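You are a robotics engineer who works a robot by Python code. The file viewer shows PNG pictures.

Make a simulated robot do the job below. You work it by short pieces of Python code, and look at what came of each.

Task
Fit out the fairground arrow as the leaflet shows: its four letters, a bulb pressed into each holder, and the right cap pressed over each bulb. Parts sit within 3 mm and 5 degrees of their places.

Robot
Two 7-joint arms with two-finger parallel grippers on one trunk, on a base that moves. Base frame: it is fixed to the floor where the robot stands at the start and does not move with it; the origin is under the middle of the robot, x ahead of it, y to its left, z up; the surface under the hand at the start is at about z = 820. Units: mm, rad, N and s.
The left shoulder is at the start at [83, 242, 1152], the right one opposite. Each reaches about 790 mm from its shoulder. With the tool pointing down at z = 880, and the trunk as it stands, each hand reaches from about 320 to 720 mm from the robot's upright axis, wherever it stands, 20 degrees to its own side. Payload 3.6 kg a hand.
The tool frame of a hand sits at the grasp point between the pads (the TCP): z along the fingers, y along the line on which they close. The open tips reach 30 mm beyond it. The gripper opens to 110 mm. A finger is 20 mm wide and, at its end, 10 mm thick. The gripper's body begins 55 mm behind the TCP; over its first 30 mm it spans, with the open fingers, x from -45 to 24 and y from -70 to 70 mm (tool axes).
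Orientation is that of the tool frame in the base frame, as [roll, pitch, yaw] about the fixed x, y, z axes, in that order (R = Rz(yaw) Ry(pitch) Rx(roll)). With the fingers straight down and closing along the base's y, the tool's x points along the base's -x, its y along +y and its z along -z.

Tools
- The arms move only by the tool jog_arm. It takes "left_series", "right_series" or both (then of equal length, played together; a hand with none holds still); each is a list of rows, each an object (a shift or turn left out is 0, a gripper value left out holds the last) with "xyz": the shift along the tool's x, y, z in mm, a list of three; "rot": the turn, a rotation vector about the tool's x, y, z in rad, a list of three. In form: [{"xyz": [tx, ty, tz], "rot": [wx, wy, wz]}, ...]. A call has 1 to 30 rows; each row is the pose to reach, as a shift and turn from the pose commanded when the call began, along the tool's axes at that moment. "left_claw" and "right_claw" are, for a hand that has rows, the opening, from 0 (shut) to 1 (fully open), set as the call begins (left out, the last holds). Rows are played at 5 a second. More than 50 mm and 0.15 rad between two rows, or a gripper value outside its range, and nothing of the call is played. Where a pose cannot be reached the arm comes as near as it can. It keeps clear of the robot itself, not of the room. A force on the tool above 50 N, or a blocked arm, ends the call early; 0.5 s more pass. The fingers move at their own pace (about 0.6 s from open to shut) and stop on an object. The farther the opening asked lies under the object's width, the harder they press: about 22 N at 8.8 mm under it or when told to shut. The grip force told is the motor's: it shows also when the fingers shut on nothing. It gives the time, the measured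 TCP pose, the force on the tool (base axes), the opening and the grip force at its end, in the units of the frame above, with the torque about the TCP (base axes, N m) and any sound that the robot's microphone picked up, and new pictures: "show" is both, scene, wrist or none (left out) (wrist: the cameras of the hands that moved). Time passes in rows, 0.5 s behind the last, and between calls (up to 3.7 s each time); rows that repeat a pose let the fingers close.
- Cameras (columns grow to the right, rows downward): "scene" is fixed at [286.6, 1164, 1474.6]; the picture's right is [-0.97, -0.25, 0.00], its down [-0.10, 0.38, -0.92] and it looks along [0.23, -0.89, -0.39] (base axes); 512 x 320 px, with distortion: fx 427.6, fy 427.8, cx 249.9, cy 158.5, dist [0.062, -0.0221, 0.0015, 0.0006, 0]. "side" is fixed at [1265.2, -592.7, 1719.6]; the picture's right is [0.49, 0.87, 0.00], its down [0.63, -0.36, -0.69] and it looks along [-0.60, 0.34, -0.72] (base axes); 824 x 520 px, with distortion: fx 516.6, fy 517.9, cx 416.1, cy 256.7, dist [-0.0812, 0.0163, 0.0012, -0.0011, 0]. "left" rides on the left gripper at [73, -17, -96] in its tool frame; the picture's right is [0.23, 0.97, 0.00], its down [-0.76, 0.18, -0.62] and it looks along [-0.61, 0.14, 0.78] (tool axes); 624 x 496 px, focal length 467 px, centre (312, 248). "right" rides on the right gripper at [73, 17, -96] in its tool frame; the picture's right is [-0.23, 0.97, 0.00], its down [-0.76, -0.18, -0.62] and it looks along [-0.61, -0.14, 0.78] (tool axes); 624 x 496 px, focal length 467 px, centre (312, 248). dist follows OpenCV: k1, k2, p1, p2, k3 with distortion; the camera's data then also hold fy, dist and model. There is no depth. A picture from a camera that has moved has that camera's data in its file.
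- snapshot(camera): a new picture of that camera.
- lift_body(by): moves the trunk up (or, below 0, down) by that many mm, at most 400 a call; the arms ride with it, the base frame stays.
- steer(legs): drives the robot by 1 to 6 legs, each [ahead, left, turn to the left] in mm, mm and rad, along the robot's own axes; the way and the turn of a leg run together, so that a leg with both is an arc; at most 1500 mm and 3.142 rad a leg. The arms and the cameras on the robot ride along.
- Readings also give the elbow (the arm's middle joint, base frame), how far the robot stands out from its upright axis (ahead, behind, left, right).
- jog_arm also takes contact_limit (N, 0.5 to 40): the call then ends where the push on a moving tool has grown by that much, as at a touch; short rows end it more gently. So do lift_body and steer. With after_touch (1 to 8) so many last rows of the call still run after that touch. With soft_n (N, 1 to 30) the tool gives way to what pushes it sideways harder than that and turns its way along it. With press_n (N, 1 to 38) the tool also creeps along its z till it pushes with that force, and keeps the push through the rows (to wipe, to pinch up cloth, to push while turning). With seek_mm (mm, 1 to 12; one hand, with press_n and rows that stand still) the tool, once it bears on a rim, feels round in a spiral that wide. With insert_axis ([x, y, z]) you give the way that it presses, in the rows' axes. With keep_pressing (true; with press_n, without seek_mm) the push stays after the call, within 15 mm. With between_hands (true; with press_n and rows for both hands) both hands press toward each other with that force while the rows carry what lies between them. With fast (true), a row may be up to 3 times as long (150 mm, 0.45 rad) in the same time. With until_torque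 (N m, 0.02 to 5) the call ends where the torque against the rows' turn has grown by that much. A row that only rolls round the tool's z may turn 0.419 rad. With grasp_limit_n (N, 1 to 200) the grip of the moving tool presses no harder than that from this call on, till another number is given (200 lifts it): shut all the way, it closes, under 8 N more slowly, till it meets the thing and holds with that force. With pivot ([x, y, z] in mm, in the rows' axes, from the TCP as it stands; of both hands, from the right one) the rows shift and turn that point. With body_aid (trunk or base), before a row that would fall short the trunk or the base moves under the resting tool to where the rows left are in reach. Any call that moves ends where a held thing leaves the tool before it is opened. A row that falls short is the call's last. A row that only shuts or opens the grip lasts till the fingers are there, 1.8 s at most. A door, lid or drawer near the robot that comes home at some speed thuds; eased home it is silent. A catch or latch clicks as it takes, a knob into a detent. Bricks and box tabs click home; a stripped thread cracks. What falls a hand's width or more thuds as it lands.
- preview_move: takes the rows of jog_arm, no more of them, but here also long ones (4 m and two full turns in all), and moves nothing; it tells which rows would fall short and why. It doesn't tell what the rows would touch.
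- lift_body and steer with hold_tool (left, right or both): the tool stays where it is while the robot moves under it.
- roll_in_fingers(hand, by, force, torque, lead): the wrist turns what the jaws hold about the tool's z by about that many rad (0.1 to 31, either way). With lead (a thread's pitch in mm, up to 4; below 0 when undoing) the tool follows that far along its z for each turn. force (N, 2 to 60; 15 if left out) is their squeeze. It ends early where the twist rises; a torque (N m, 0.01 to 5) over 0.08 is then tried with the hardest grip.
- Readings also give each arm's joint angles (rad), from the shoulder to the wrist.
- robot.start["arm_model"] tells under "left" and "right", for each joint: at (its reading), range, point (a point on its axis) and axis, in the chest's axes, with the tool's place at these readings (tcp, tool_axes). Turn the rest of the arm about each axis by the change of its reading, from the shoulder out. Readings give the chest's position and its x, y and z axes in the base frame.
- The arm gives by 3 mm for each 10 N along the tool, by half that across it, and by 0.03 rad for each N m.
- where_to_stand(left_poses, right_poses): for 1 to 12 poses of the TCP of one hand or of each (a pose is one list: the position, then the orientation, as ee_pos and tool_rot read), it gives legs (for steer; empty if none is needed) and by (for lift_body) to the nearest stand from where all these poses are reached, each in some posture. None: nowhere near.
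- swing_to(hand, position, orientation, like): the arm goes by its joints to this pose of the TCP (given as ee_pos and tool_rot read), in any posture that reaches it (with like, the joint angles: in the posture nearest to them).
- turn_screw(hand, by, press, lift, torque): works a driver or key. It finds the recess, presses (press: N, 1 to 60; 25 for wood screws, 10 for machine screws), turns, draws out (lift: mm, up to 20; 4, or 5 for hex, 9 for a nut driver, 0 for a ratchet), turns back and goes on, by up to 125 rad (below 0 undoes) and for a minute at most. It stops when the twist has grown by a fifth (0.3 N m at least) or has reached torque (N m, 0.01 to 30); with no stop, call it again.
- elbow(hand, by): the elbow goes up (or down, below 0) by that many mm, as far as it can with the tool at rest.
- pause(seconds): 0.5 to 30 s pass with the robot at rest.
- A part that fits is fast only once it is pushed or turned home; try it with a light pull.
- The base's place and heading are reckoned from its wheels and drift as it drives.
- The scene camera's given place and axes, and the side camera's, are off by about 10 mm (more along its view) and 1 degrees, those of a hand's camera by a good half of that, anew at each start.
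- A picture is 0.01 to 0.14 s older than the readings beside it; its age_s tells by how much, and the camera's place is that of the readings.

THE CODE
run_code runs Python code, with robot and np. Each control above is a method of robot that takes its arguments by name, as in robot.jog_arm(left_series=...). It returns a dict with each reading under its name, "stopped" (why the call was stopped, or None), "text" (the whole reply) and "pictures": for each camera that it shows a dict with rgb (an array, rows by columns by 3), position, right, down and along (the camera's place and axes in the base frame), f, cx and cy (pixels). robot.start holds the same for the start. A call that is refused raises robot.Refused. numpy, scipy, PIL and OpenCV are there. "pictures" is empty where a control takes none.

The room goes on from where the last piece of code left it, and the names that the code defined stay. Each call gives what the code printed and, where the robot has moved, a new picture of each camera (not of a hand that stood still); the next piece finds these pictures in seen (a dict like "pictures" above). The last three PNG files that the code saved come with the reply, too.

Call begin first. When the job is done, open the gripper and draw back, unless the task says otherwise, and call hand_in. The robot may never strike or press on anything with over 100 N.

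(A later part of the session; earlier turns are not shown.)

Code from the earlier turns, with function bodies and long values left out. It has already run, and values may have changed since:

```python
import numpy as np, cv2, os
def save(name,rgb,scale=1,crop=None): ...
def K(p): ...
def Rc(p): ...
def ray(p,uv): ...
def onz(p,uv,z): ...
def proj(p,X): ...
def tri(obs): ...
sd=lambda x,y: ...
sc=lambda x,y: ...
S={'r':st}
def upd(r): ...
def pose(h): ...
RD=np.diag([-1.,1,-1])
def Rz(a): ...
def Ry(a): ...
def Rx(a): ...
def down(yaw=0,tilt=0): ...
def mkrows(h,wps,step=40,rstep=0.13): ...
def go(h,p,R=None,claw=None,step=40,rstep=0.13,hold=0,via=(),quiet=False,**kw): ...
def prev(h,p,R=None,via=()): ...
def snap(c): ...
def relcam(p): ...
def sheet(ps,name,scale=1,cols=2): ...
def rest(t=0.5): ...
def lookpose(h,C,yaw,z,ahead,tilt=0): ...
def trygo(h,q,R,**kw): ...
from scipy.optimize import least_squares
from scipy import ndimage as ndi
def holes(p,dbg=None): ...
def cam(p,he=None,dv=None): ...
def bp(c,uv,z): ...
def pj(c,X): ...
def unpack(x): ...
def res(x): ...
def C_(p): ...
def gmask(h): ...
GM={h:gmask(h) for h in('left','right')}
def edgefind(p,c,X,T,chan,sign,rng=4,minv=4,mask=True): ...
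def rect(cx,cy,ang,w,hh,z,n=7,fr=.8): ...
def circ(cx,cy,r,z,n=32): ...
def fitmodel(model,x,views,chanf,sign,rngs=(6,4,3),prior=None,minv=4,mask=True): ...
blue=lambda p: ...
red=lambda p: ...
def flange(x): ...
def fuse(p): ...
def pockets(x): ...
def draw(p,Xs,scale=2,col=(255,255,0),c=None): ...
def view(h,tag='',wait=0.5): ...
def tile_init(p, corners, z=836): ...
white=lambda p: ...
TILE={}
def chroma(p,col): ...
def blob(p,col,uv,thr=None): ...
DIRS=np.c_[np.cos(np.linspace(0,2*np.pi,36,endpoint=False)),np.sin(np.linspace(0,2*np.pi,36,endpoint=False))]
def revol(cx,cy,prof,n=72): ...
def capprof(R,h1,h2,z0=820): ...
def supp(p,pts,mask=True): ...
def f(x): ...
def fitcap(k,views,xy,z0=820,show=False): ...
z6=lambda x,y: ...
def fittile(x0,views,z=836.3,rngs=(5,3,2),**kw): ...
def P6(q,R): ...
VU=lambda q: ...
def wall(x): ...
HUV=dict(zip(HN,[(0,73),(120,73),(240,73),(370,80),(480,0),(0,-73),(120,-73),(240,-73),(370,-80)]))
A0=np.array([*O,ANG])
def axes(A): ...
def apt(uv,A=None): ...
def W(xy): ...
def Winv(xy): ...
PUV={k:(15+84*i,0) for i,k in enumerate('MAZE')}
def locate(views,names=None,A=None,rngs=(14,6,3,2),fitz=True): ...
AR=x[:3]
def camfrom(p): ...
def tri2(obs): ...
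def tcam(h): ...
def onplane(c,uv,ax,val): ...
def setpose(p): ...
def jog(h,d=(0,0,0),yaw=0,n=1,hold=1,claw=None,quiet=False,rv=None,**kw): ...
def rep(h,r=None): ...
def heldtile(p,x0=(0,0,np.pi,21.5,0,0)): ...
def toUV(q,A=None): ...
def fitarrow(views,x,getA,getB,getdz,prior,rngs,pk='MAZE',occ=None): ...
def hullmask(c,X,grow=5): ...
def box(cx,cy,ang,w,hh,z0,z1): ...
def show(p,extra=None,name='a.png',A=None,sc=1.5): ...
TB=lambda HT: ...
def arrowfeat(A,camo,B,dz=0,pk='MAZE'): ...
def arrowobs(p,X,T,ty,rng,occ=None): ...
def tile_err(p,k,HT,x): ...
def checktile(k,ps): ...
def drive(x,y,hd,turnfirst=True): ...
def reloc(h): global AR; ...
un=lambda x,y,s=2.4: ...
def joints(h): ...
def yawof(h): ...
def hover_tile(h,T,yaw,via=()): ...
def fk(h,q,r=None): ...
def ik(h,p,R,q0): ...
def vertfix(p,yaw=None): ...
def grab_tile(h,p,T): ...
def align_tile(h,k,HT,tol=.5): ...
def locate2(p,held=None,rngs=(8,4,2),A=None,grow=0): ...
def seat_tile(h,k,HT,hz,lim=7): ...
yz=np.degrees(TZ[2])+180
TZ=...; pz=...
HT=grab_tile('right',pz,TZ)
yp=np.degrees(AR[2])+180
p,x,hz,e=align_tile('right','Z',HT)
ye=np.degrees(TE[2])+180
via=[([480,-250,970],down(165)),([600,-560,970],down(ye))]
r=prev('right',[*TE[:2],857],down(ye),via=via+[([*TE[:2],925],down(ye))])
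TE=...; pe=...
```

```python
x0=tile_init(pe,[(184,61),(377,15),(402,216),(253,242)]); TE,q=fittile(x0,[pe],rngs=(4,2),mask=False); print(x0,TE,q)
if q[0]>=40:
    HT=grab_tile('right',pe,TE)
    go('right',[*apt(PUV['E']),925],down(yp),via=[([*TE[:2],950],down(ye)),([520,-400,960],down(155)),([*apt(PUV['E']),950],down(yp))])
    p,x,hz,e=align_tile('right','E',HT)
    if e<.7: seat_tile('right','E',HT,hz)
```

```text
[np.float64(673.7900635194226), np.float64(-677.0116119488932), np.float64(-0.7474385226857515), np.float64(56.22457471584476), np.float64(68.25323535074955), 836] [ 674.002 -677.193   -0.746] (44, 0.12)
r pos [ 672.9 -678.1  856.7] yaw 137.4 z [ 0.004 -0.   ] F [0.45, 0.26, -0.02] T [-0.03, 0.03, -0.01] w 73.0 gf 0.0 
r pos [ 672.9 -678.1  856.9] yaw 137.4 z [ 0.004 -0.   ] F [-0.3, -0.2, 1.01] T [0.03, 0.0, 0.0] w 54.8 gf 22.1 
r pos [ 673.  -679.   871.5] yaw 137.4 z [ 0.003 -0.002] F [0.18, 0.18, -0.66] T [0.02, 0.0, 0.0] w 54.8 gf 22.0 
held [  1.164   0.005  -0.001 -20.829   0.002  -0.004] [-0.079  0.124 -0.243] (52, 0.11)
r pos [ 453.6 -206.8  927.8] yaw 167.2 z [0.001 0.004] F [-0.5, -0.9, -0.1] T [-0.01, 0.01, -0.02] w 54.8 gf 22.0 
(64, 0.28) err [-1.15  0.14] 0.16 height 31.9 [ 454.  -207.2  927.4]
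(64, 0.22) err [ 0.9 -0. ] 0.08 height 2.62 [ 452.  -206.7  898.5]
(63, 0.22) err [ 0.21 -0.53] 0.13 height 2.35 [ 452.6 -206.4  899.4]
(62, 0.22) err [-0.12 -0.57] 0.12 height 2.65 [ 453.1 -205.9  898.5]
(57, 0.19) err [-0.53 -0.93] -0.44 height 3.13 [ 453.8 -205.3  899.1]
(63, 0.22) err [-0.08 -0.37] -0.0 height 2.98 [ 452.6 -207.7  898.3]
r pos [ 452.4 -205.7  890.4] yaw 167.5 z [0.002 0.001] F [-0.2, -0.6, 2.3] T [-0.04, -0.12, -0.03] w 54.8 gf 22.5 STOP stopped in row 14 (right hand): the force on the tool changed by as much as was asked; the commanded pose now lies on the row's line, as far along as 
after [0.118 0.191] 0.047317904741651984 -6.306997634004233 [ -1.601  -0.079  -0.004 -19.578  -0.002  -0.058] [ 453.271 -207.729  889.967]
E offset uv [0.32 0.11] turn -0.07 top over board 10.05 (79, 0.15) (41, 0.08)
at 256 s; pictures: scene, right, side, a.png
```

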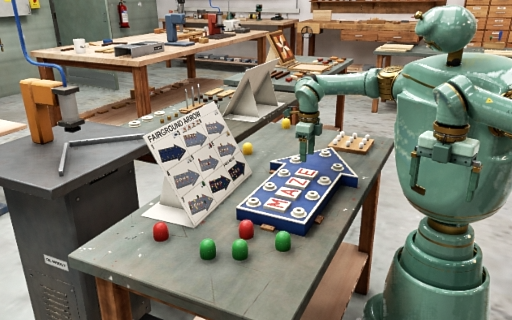

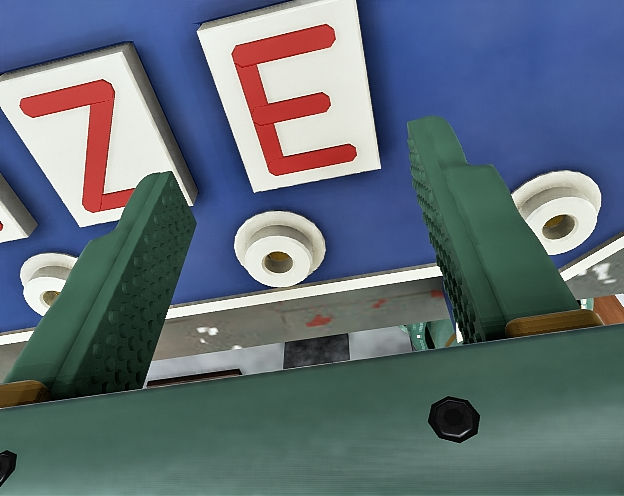

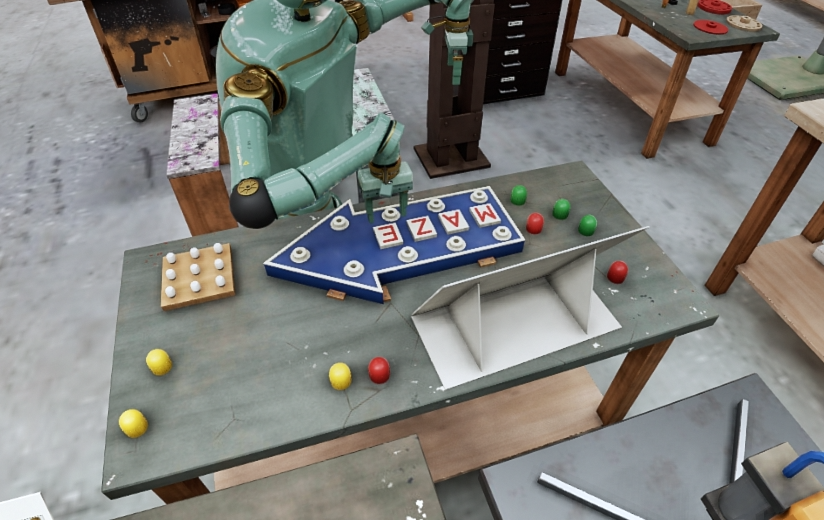

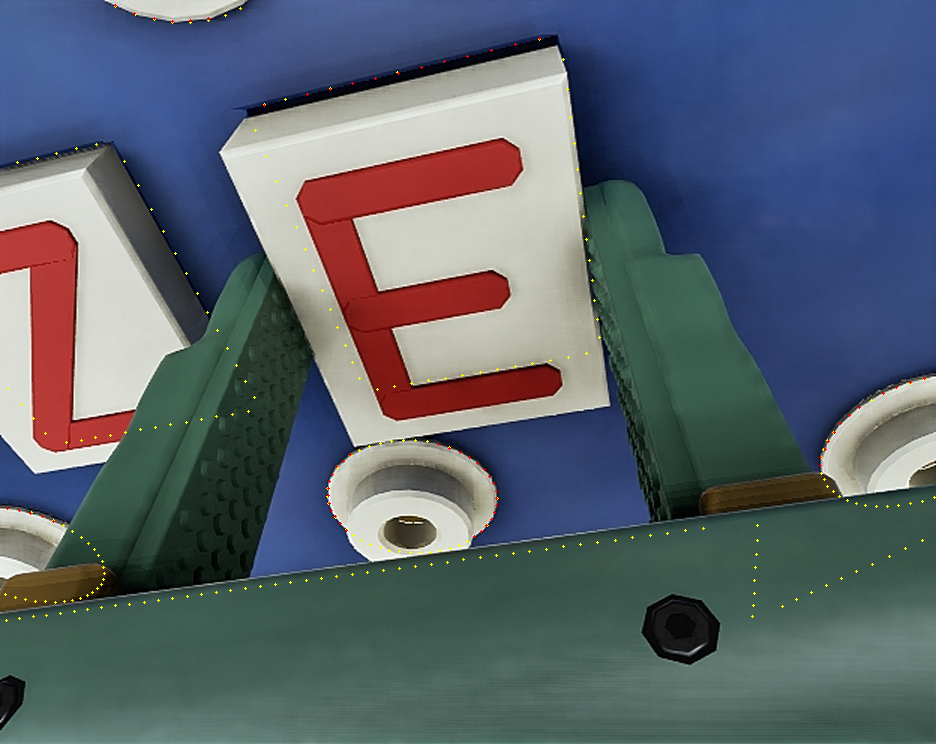

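```python
go('right',[470,-330,1040],down(60),via=[([460,-260,1000],down(115))],claw=1)
drive(0,-40,8)
p=reloc('right'); _=show(p); joints('right')
```

```text
r pos [ 469.1 -328.4 1040.8] yaw 59.7 z [-0.008  0.003] F [-0.5, 0.2, -0.2] T [0.0, 0.01, 0.01] w 109.9 gf 0.0 
base [-6.9, -39.7, 0.135] None
l pos [ 343.9  295.4 1059.3] yaw 33.6 z [-0.005 -0.001] F [0.0, 0.0, 0.4] T [-0.04, -0.02, -0.02] w 109.6 gf 0.0 
r pos [ 396.  -342.1 1039.4] yaw 29.9 z [-0.003  0.001] F [-1.1, 0.5, 0.3] T [-0.02, -0.05, -0.01] w 109.9 gf 0.1 
reloc [509.432  54.034  -0.222  -0.116] (170, 0.12) [509.169  53.92   -0.221   0.149] (262, 0.18) shift [-1.074 -0.439 -0.002]
right q [1.92, 1.443, -1.447, 2.278, 2.574, -2.222, 1.262] elbow [219.8, -559.9, 1164.5] chest [60.0, -32.6, 1153.4]
at 264 s; pictures: scene, right, left, side, a.png
```

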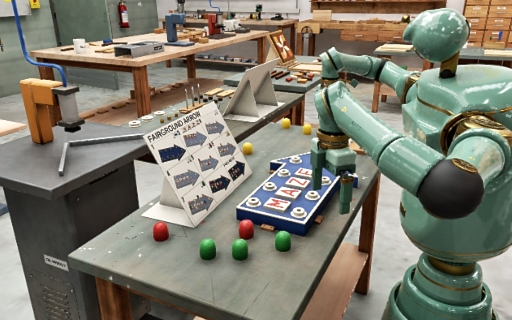

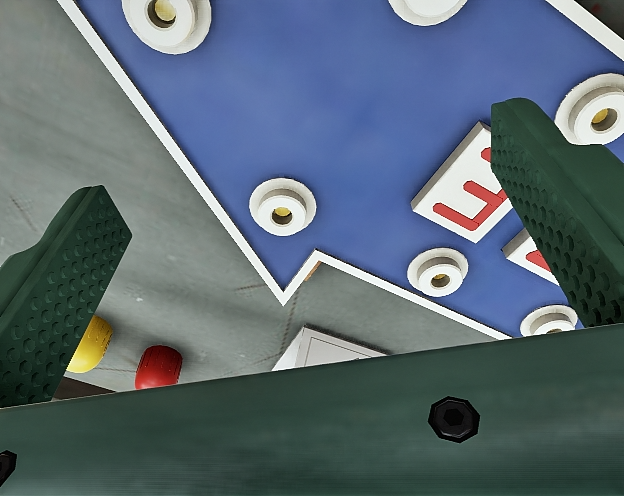

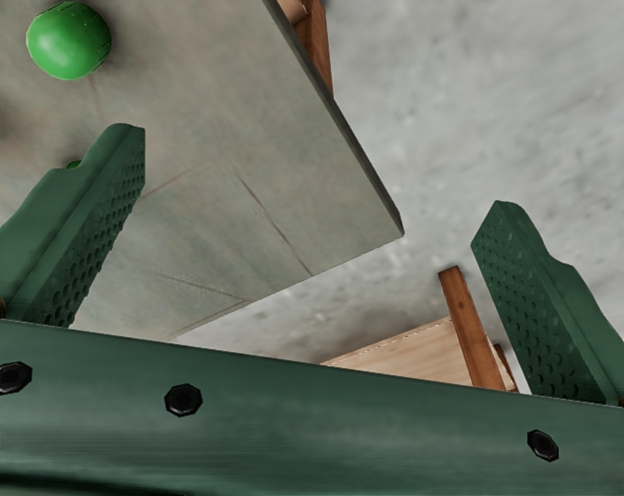

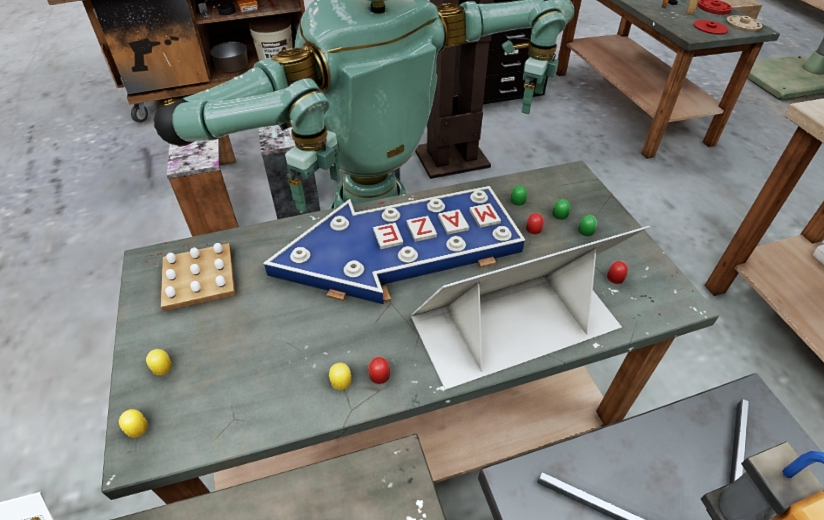

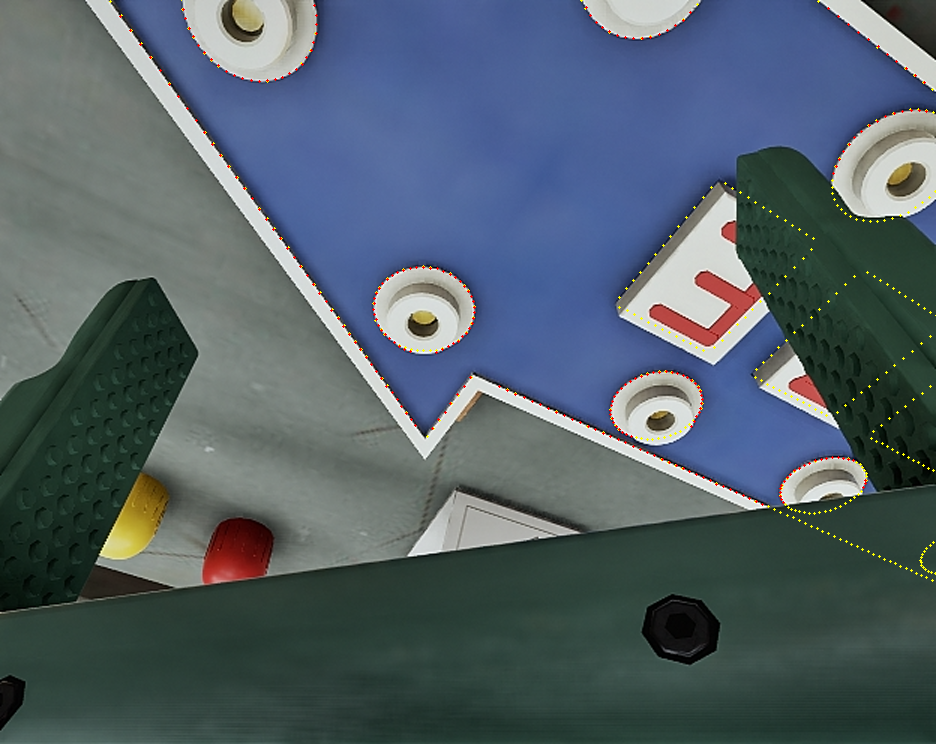

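```python
BV=[]
for q,R in [([300,-560,990],down(-30)),([240,-640,990],down(0)),([300,-690,940],down(60)),([230,-640,920],down(0,25))]:
    if trygo('right',q,R,quiet=True): BV.append(view('right','bulbs'))
sheet(BV,'a.png',1.5,2); joints('right')
```

```text
right q [1.951, 2.56, -1.751, 1.984, 1.976, -1.396, -0.068] elbow [-102.3, -495.9, 1097.8] chest [59.8, -32.1, 1154.4]
at 274 s; pictures: scene, right, side, a.png
```

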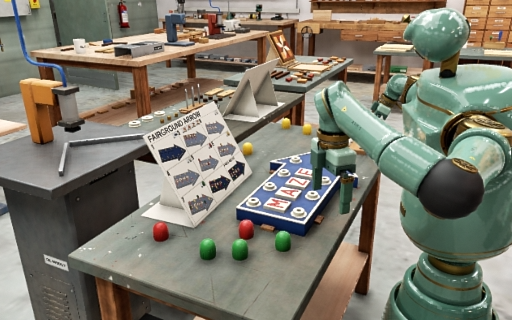

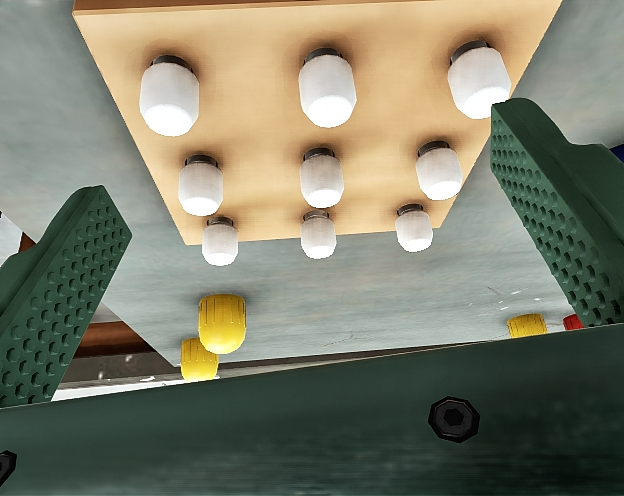

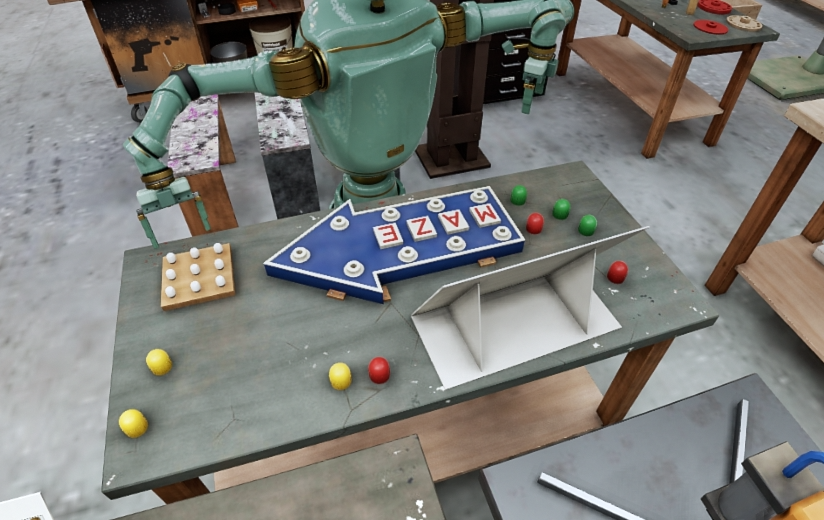

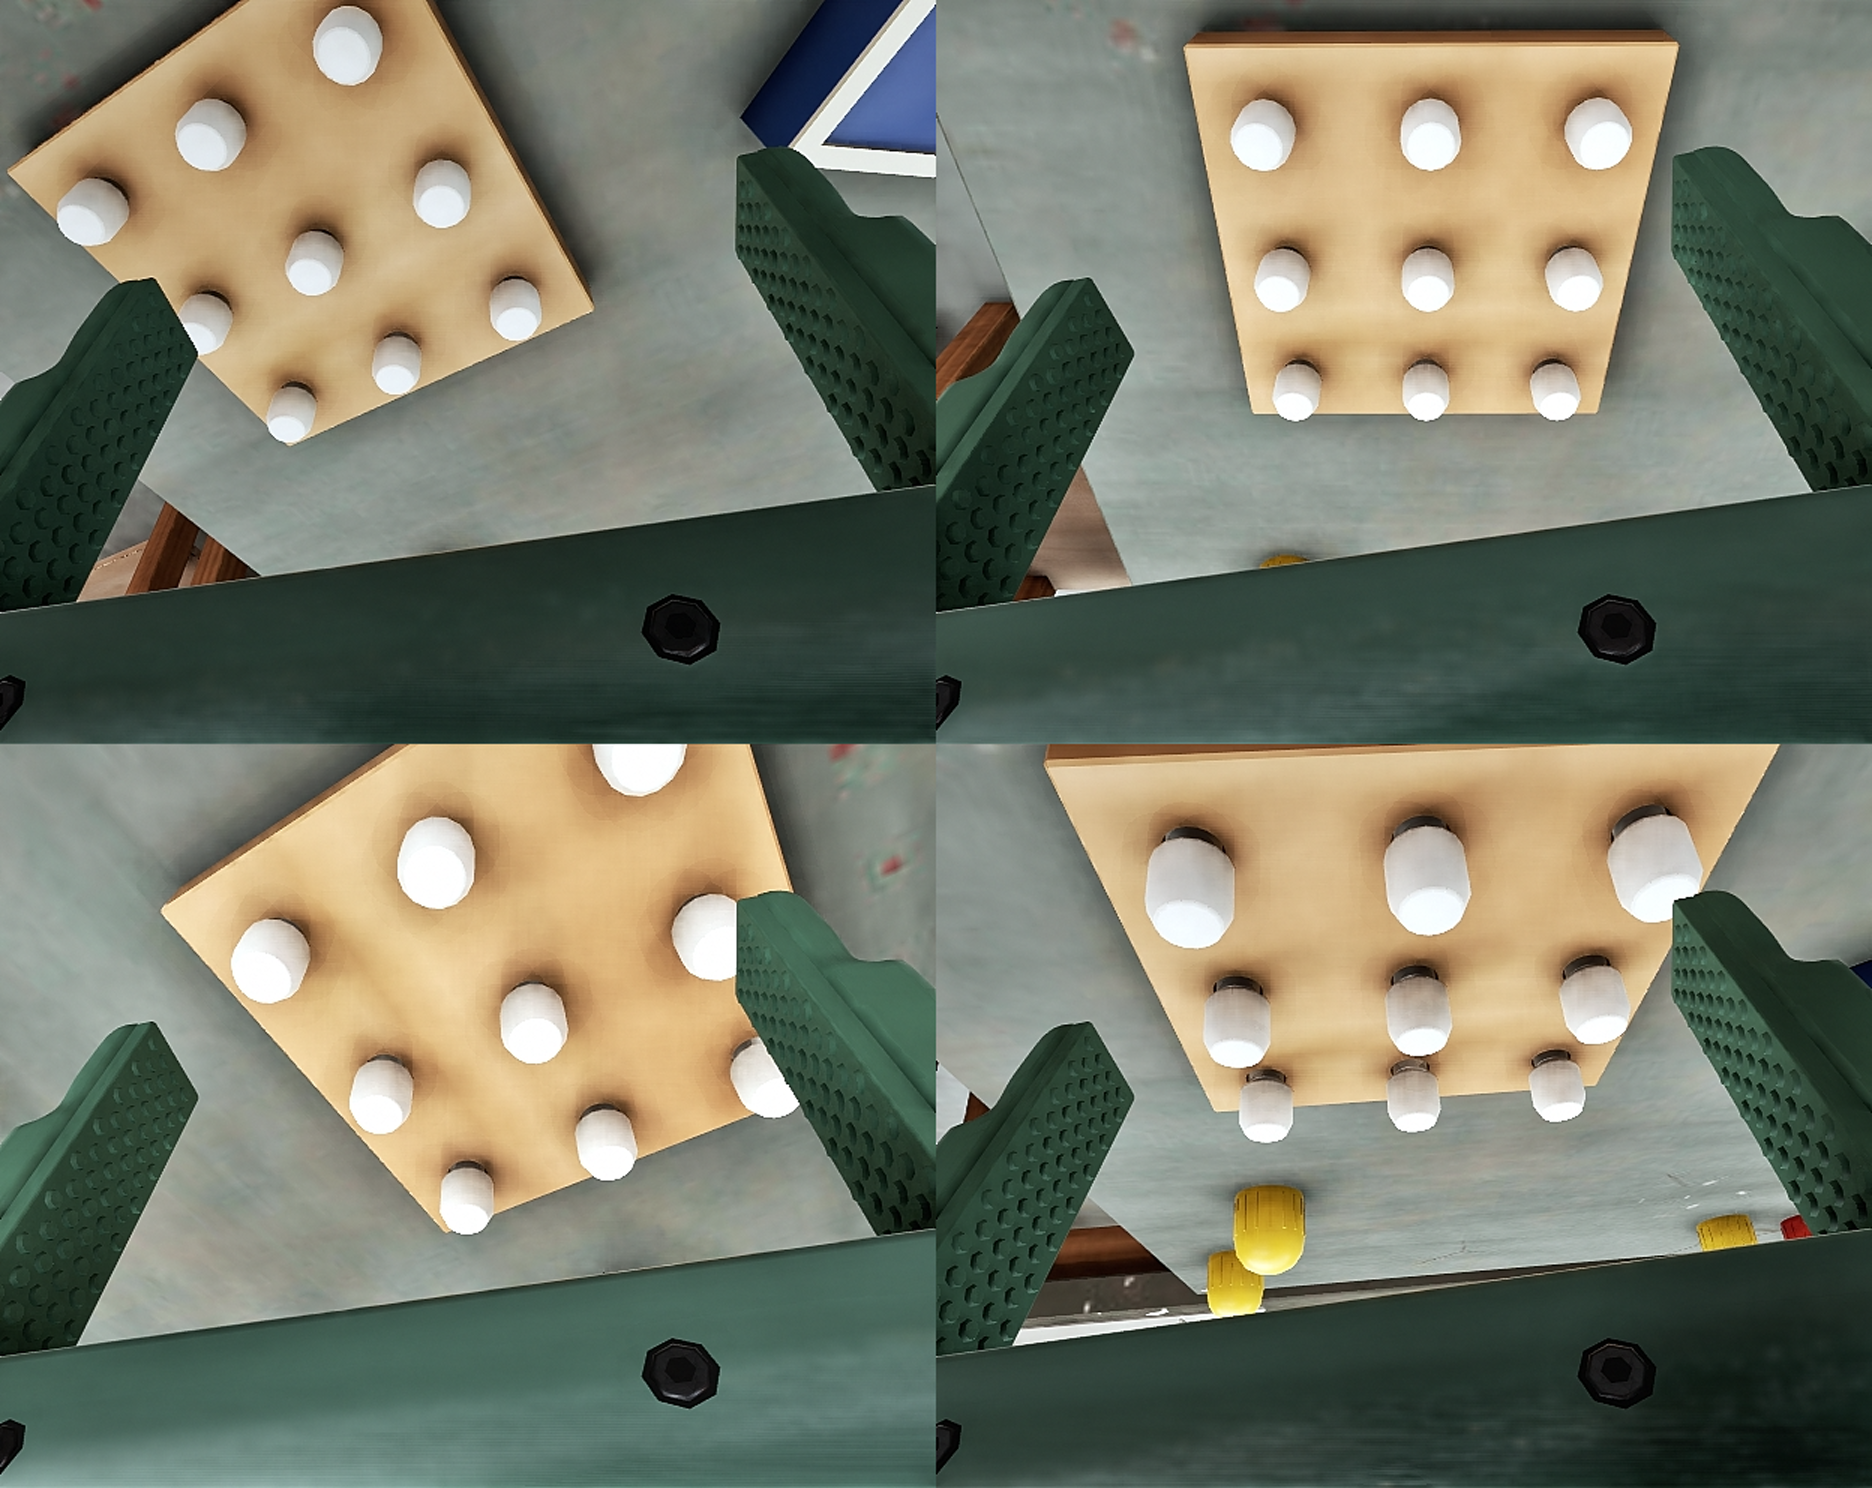

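```python
def siledges(p,c,X,chan,rng,minv=6,occ=None,dirs=DIRS):
    uv=pj(c,X); k=(uv@dirs.T).argmax(0); s=np.arange(-rng,rng+.01,.2); out=[]
    for j,(a,b) in enumerate(zip(uv[k],dirs)):
        if not(rng+1<a[0]<622-rng and rng+1<a[1]<494-rng): continue
        if occ is not None and occ[int(a[1]),int(a[0])]: continue
        v=ndi.map_coordinates(chan,[a[1]+s*b[1],a[0]+s*b[0]],order=3,prefilter=False); g=-np.gradient(v)*5; m=g.argmax()
        if g[m]<minv or m in(0,len(s)-1): continue
        lo=hi=m
        while lo>0 and g[lo-1]>.6*g[m]: lo-=1
        while hi<len(s)-1 and g[hi+1]>.6*g[m]: hi+=1
        w=g[lo:hi+1]-.6*g[m]; out.append((j,a@b+(w*s[lo:hi+1]).sum()/w.sum()))
    return (np.array([o[0] for o in out],int),np.array([o[1] for o in out]))
def silfit(items,x,prior,rngs=(6,3,2),minv=6):
    "items: (view, model(x)->points, channel, occlusion mask)"
    x=np.array(x,float); xi=x.copy()
    for rng in rngs:
        ob=[(C_(p),m,*siledges(p,C_(p),m(x),ch,rng,minv,occ)) for p,m,ch,occ in items]; ob=[o for o in ob if len(o[2])]
        f=lambda x:np.concatenate([(pj(c,m(x))@DIRS[j].T).max(0)-s for c,m,j,s in ob]+[(x-xi)/np.array(prior)*.3])
        s=least_squares(f,x,loss='cauchy',f_scale=.5,x_scale='jac'); x=s.x
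    return x,(len(s.fun)-len(x),round(float(np.median(abs(s.fun[:-len(x)]))),2))
z15=lambda x,y,i:((x-936*(i%2)+.5)/1.5-.5,(y-744*(i//2)+.5)/1.5-.5)
print('tray corners',tri2([(C_(BV[0]),z15(593,310,0)),(C_(BV[1]),z15(1597,412,1)),(C_(BV[2]),z15(444,1231,2)),(C_(BV[3]),z15(1597,1084,3))]),tri2([(C_(BV[0]),z15(8,171,0)),(C_(BV[1]),z15(1185,47,1)),(C_(BV[3]),z15(1045,767,3))]))
cen=tri2([(C_(BV[0]),z15(315,262,0)),(C_(BV[1]),z15(1428,280,1)),(C_(BV[2]),z15(534,1023,2)),(C_(BV[3]),z15(1419,1014,3))]); print(cen)
B0=bp(C_(BV[1]),[z15(x,y,1) for x,y in[(1599,133),(1430,134),(1263,134),(1574,279),(1428,280),(1282,279),(1556,391),(1426,391),(1297,391)]],cen[2])[:,:2]; print(B0)
def bulbprof(s,dz=0): return [(s[0],s[3]+dz),(s[1],s[4]+dz),(s[1],s[5]+dz),(s[2],s[6]+dz)]
items=[(p,(lambda x,i=i:revol(*x[7+2*i:9+2*i],bulbprof(x[:7]),48)),blue(p),1-GM['right']) for p in BV for i in range(9)]
z=cen[2]; x,q=silfit(items,np.r_[7.5,10,7.5,z-10,z-6,z+6,z+10,B0.ravel()],[5]*25,(6,4,2)); print(x[:7],q); BS=x[:7]; BULB=x[7:].reshape(9,2); print(BULB)
im=draw(BV[3],np.vstack([revol(*b,bulbprof(BS),16) for b in BULB]),4); save('a.png',im[100:1100,500:2100])
```

```text
tray corners [ 406.025 -580.861  836.759] [ 216.476 -700.857  837.354]
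[ 310.903 -640.662  850.704]
[[ 269.095 -575.368]
 [ 257.013 -629.327]
 [ 244.725 -682.719]
 [ 322.941 -587.652]
 [ 311.092 -641.282]
 [ 298.37  -694.825]
 [ 376.712 -599.406]
 [ 364.409 -653.278]
 [ 352.179 -706.827]]
[  6.813   9.756   6.831 842.804 844.44  855.838 861.806] (1226, 0.43)
[[ 269.441 -575.394]
 [ 257.523 -628.854]
 [ 245.372 -682.506]
 [ 322.912 -587.598]
 [ 310.937 -640.925]
 [ 298.906 -694.309]
 [ 376.254 -599.636]
 [ 364.268 -652.962]
 [ 352.226 -706.278]]
at 274 s; pictures: a.png
```

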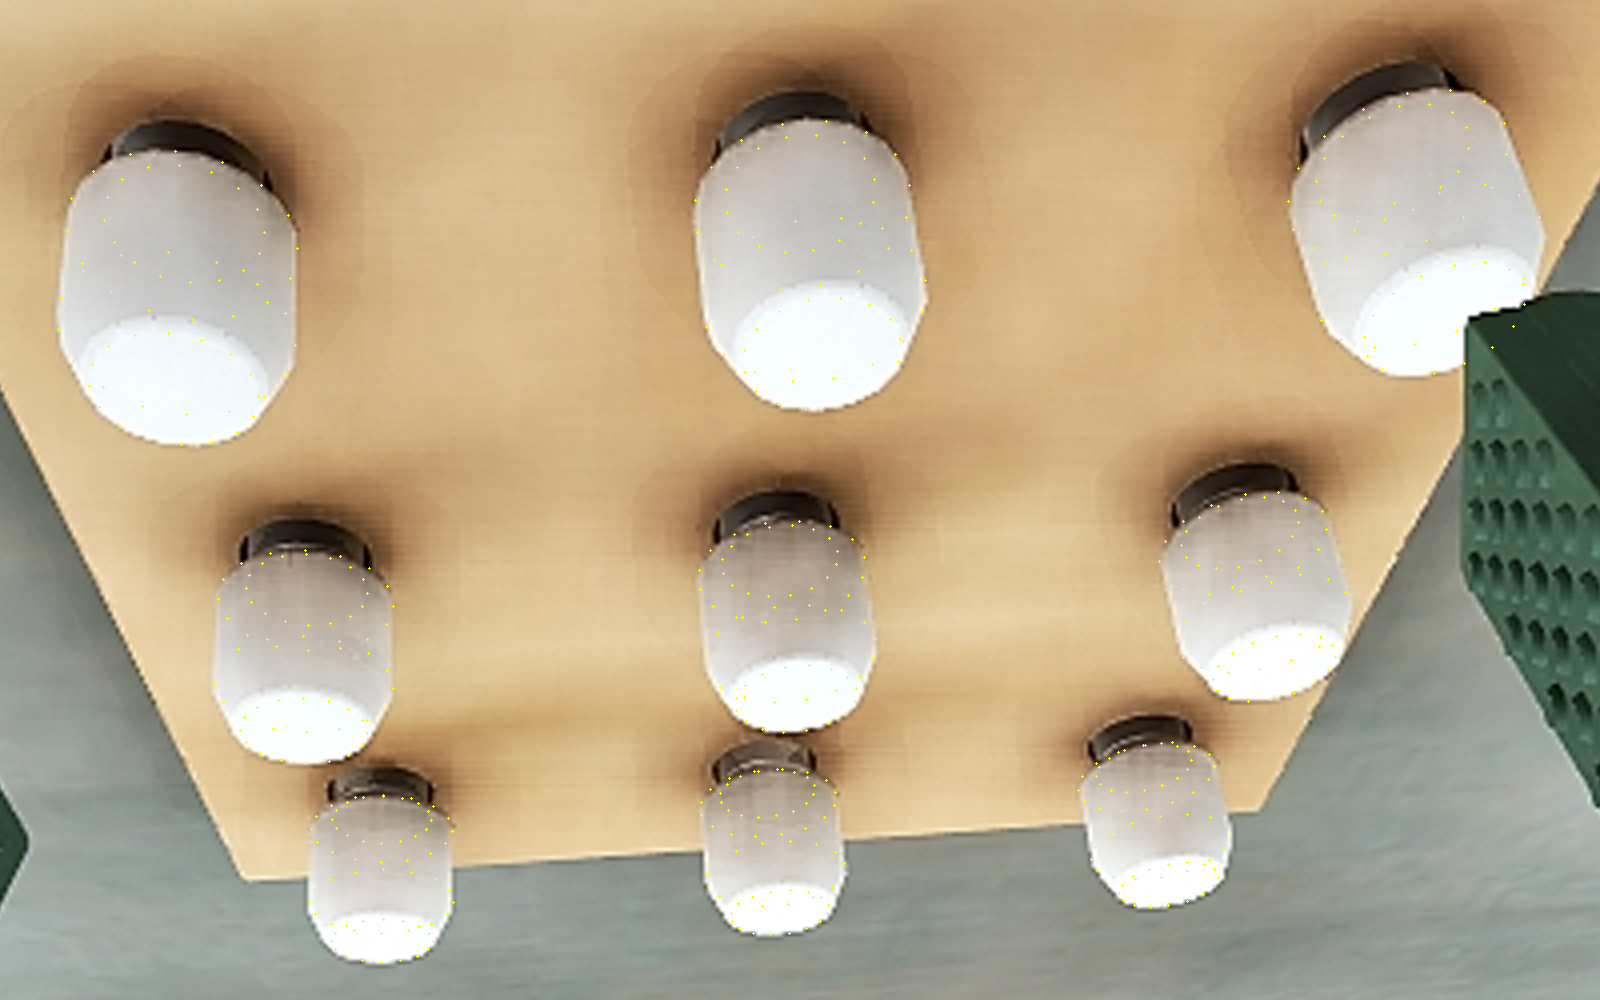

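```python
def fingerocc(p,grow=3):
    w=p['w']/2; c=tcam(p['hand']); m=np.zeros((496,624),np.uint8)
    for s in(-1,1):
        m|=hullmask(c,[[x,s*(w+y),z] for x in(-11,11) for y in(-.3,10) for z in(31,10)],grow)
        m|=hullmask(c,[[x,s*(w+y),z] for x in(-13,13) for y in(-.3,20) for z in(12,-55)],grow)
    m|=hullmask(c,[[x,y,-55] for x in(-45,25) for y in(-70,70)]+[[x,y,-75] for x in(-20,25) for y in(-70,70)],grow)
    return m
def fitbulb(p,xy,dz=0,freez=False,rngs=(10,5,2)):
    x,q=silfit([(p,lambda x:revol(x[0],x[1],bulbprof(BS,x[2]),48),blue(p),fingerocc(p))],[*xy,dz],[5,5,3 if freez else .2],rngs); return x,q
def hover_bulb(i,yaw,via=()):
    go('right',[*BULB[i],905],down(yaw),claw=0.33,via=list(via)+[([*BULB[i],940],down(yaw))],step=40,hold=1,quiet=True)
    p=view('right'); x,q=fitbulb(p,BULB[i]); print('bulb',i,x,q,'prior',BULB[i],'tcp',p['tcp']); return p,x,q
pb,xb,q=hover_bulb(0,30,via=[([250,-620,960],down(10))])
im=draw(pb,revol(*xb[:2],bulbprof(BS,xb[2]),16),2); oc=cv2.resize(fingerocc(pb),None,fx=2,fy=2); im[oc>0]=im[oc>0]//2+60; save('a.png',im)
```

```text
bulb 0 [ 269.144 -575.219   -0.078] (36, 0.2) prior [ 269.441 -575.394] tcp [ 267.41  -576.048  903.953]
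at 277 s; pictures: scene, right, side, a.png
```

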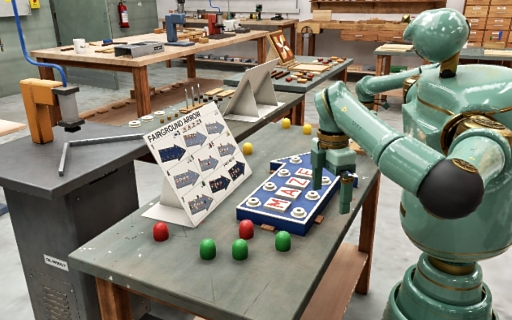

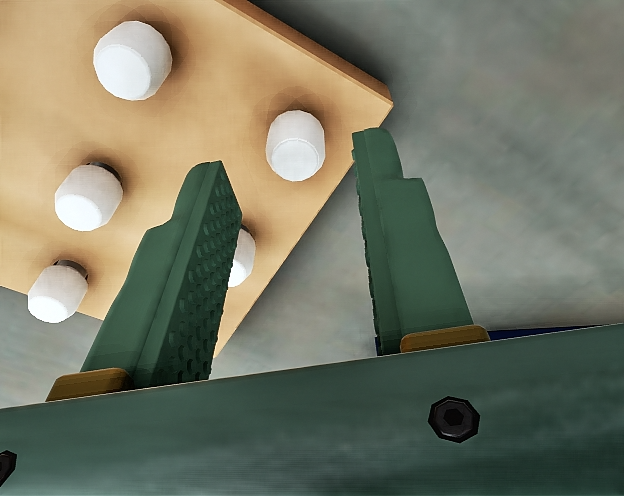

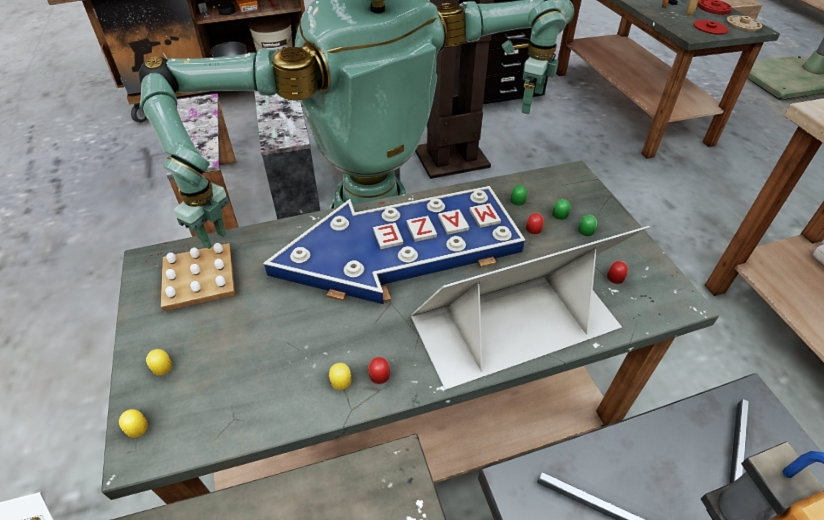

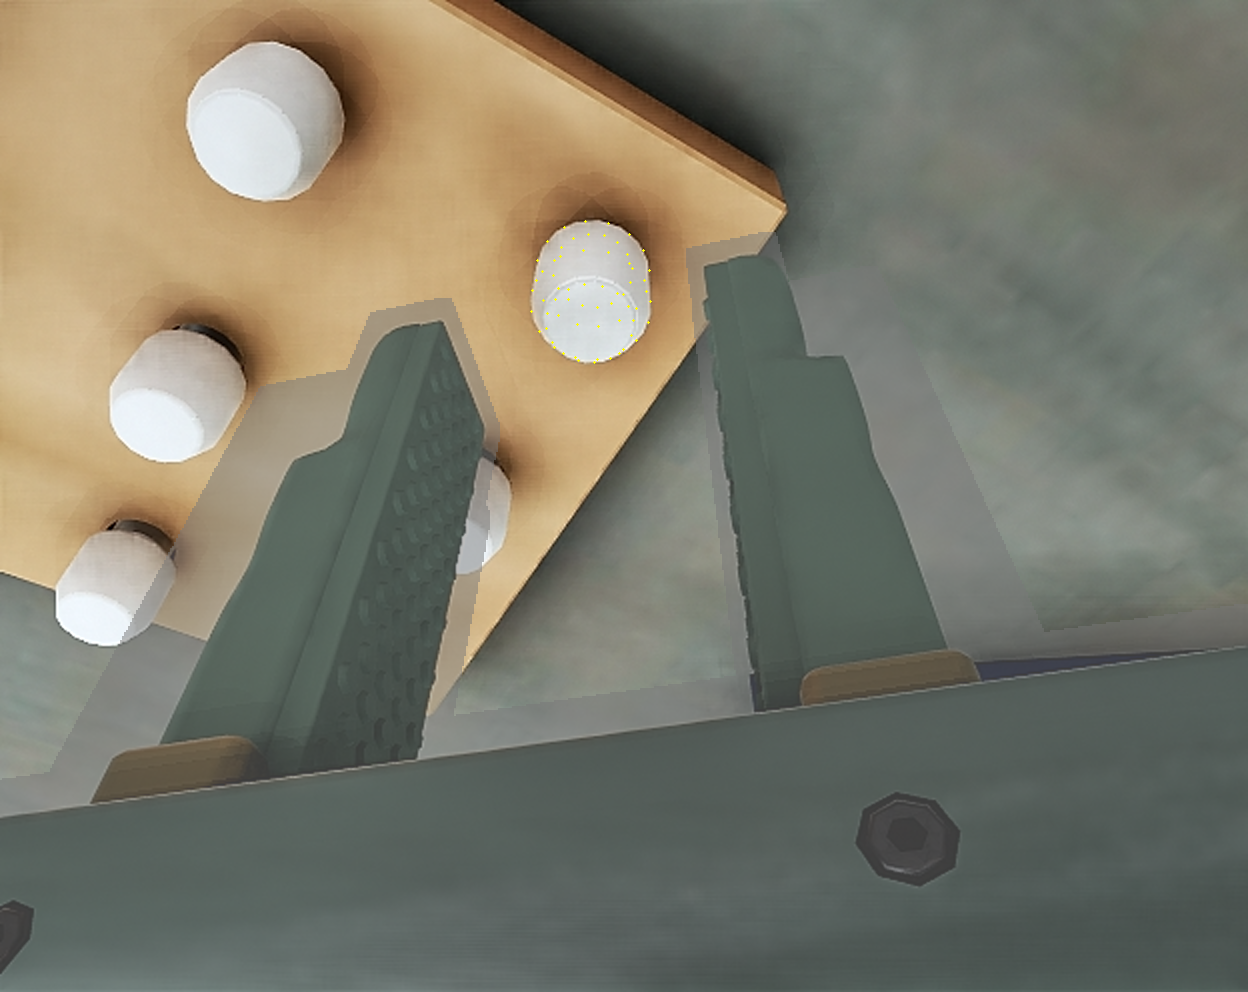

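```python
def grab_bulb(pb,xb,zg=873):
    h='right'
    jog(h,np.r_[xb[:2],zg]-pb['tcp'],rv=vertfix(pb),n=4,hold=2,contact_limit=4,quiet=True)
    if S['r']['stopped']: return None
    for k in range(3):
        p=view(h); x,q=fitbulb(p,xb[:2],freez=False); d=np.r_[x[:2],zg]-p['tcp']; print('  at bulb',d.round(2),q)
        if np.linalg.norm(d[:2])<.8: break
        jog(h,d*[.8,.8,0],hold=2,quiet=True)
    jog(h,claw=0,hold=6,grasp_limit_n=20)
    jog(h,(0,0,24),n=8,hold=0,contact_limit=8)
    if S['r']['stopped']: return None
    jog(h,(0,0,20),n=1,quiet=True)
    return view(h)
ph=grab_bulb(pb,xb); rep('right'); save('a.png',ph['rgb'],5,(200,100,400,300))
```

```text
at bulb [-0.28  0.98 -0.82] (36, 0.24)
  at bulb [-0.48 -0.54 -1.05] (36, 0.23)
r pos [ 270.5 -575.4  875.3] yaw 30.0 z [ 0.004 -0.002] F [-0.04, 0.11, -0.02] T [-0.03, 0.01, -0.01] w 18.2 gf 22.1 
r pos [ 270.3 -575.8  897.3] yaw 30.0 z [ 0.004 -0.002] F [0.2, 1.3, -0.3] T [-0.04, 0.01, -0.01] w 18.2 gf 22.1 
r pos [ 268.2 -574.1  918.4] yaw 30.0 z [ 0.004 -0.002] F [0.05, 0.16, -0.3] T [0.0, -0.02, -0.01] w 18.2 gf 21.6
at 286 s; pictures: scene, right, side, a.png
```

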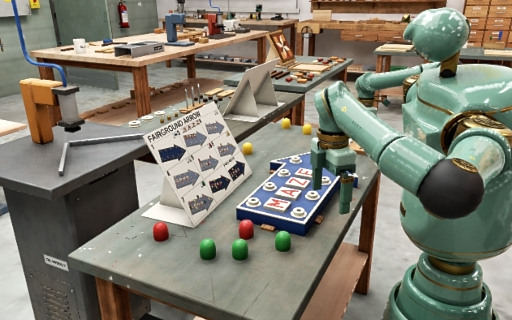

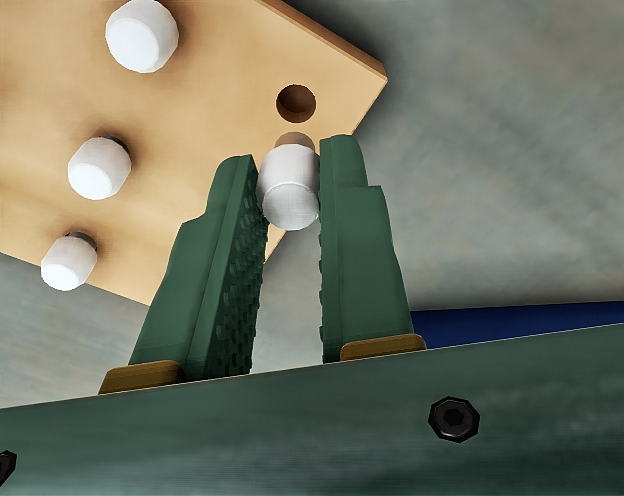

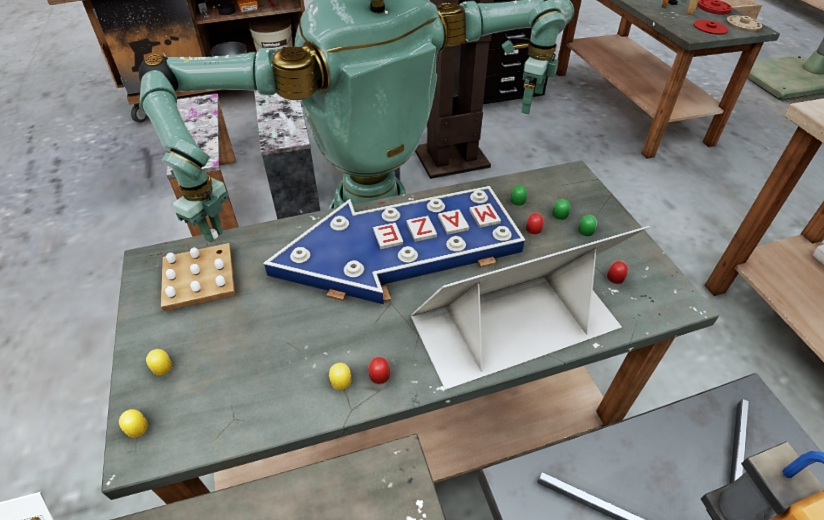

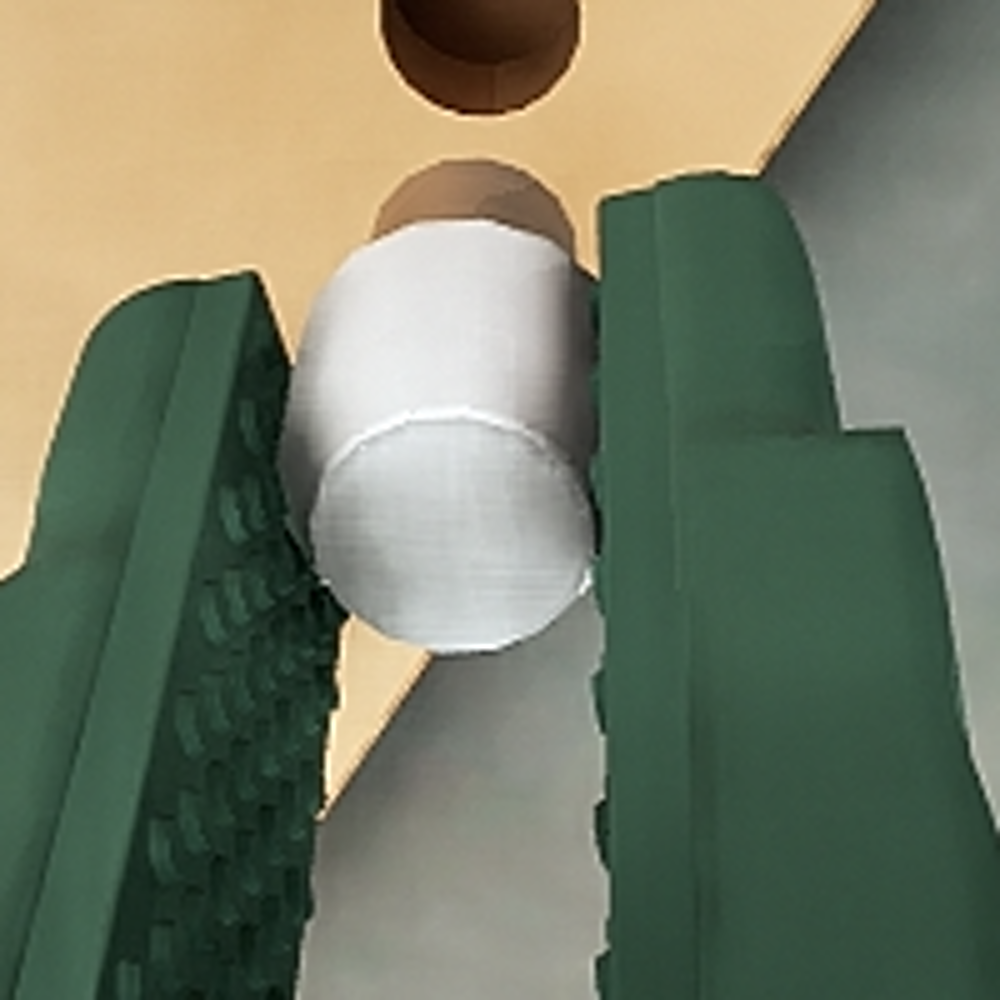

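```python
def toolview(p):
    q=dict(p); q['tcp']=np.zeros(3); q['R']=RD; q['dv']=None; return q
def heldbulb(p):
    q=toolview(p); g=p['rgb'].astype(np.float32)
    x,qq=silfit([(q,lambda x:revol(x[0],x[1],bulbprof(BS,x[2]),48),blue(p),None)],[0,0,-874],[2,.3,1],(5,3,2)); return x,qq,q
HB,qq,q=heldbulb(ph); print(HB,qq)
pts=np.array([(376,228),(385,203),(410,176),(445,160),(480,158),(520,168),(550,192),(570,228)])/5+[200-.4,100-.4]
c=C_(q)
for z in (-44,-46,-48,-50,-52):
    X=bp(c,pts,z)[:,:2]; s=least_squares(lambda x:np.linalg.norm(X-x[:2],axis=1)-x[2],[0,0,6]); print(z,s.x,np.std(s.fun).round(3))
save('a.png',draw(q,revol(HB[0],HB[1],bulbprof(BS,HB[2]),24),5)[500:1500,1000:2000])
YB=30
via=[([300,-520,975],down(YB)),([480,-200,975],down(YB+10)),([*apt(HUV['F1']),975],down(YB+20))]
prev('right',[*apt(HUV['F1']),900],down(YB+20),via=via)
```

```text
[  -1.199    0.333 -872.954] (26, 0.23)
-44 [-1.212  0.22   6.221] 0.024
-46 [-0.234 -0.093  6.314] 0.025
-48 [ 0.744 -0.407  6.408] 0.025
-50 [ 1.722 -0.72   6.501] 0.025
-52 [ 2.699 -1.034  6.595] 0.026
every row is in reach
at 286 s; pictures: scene, side, a.png
```

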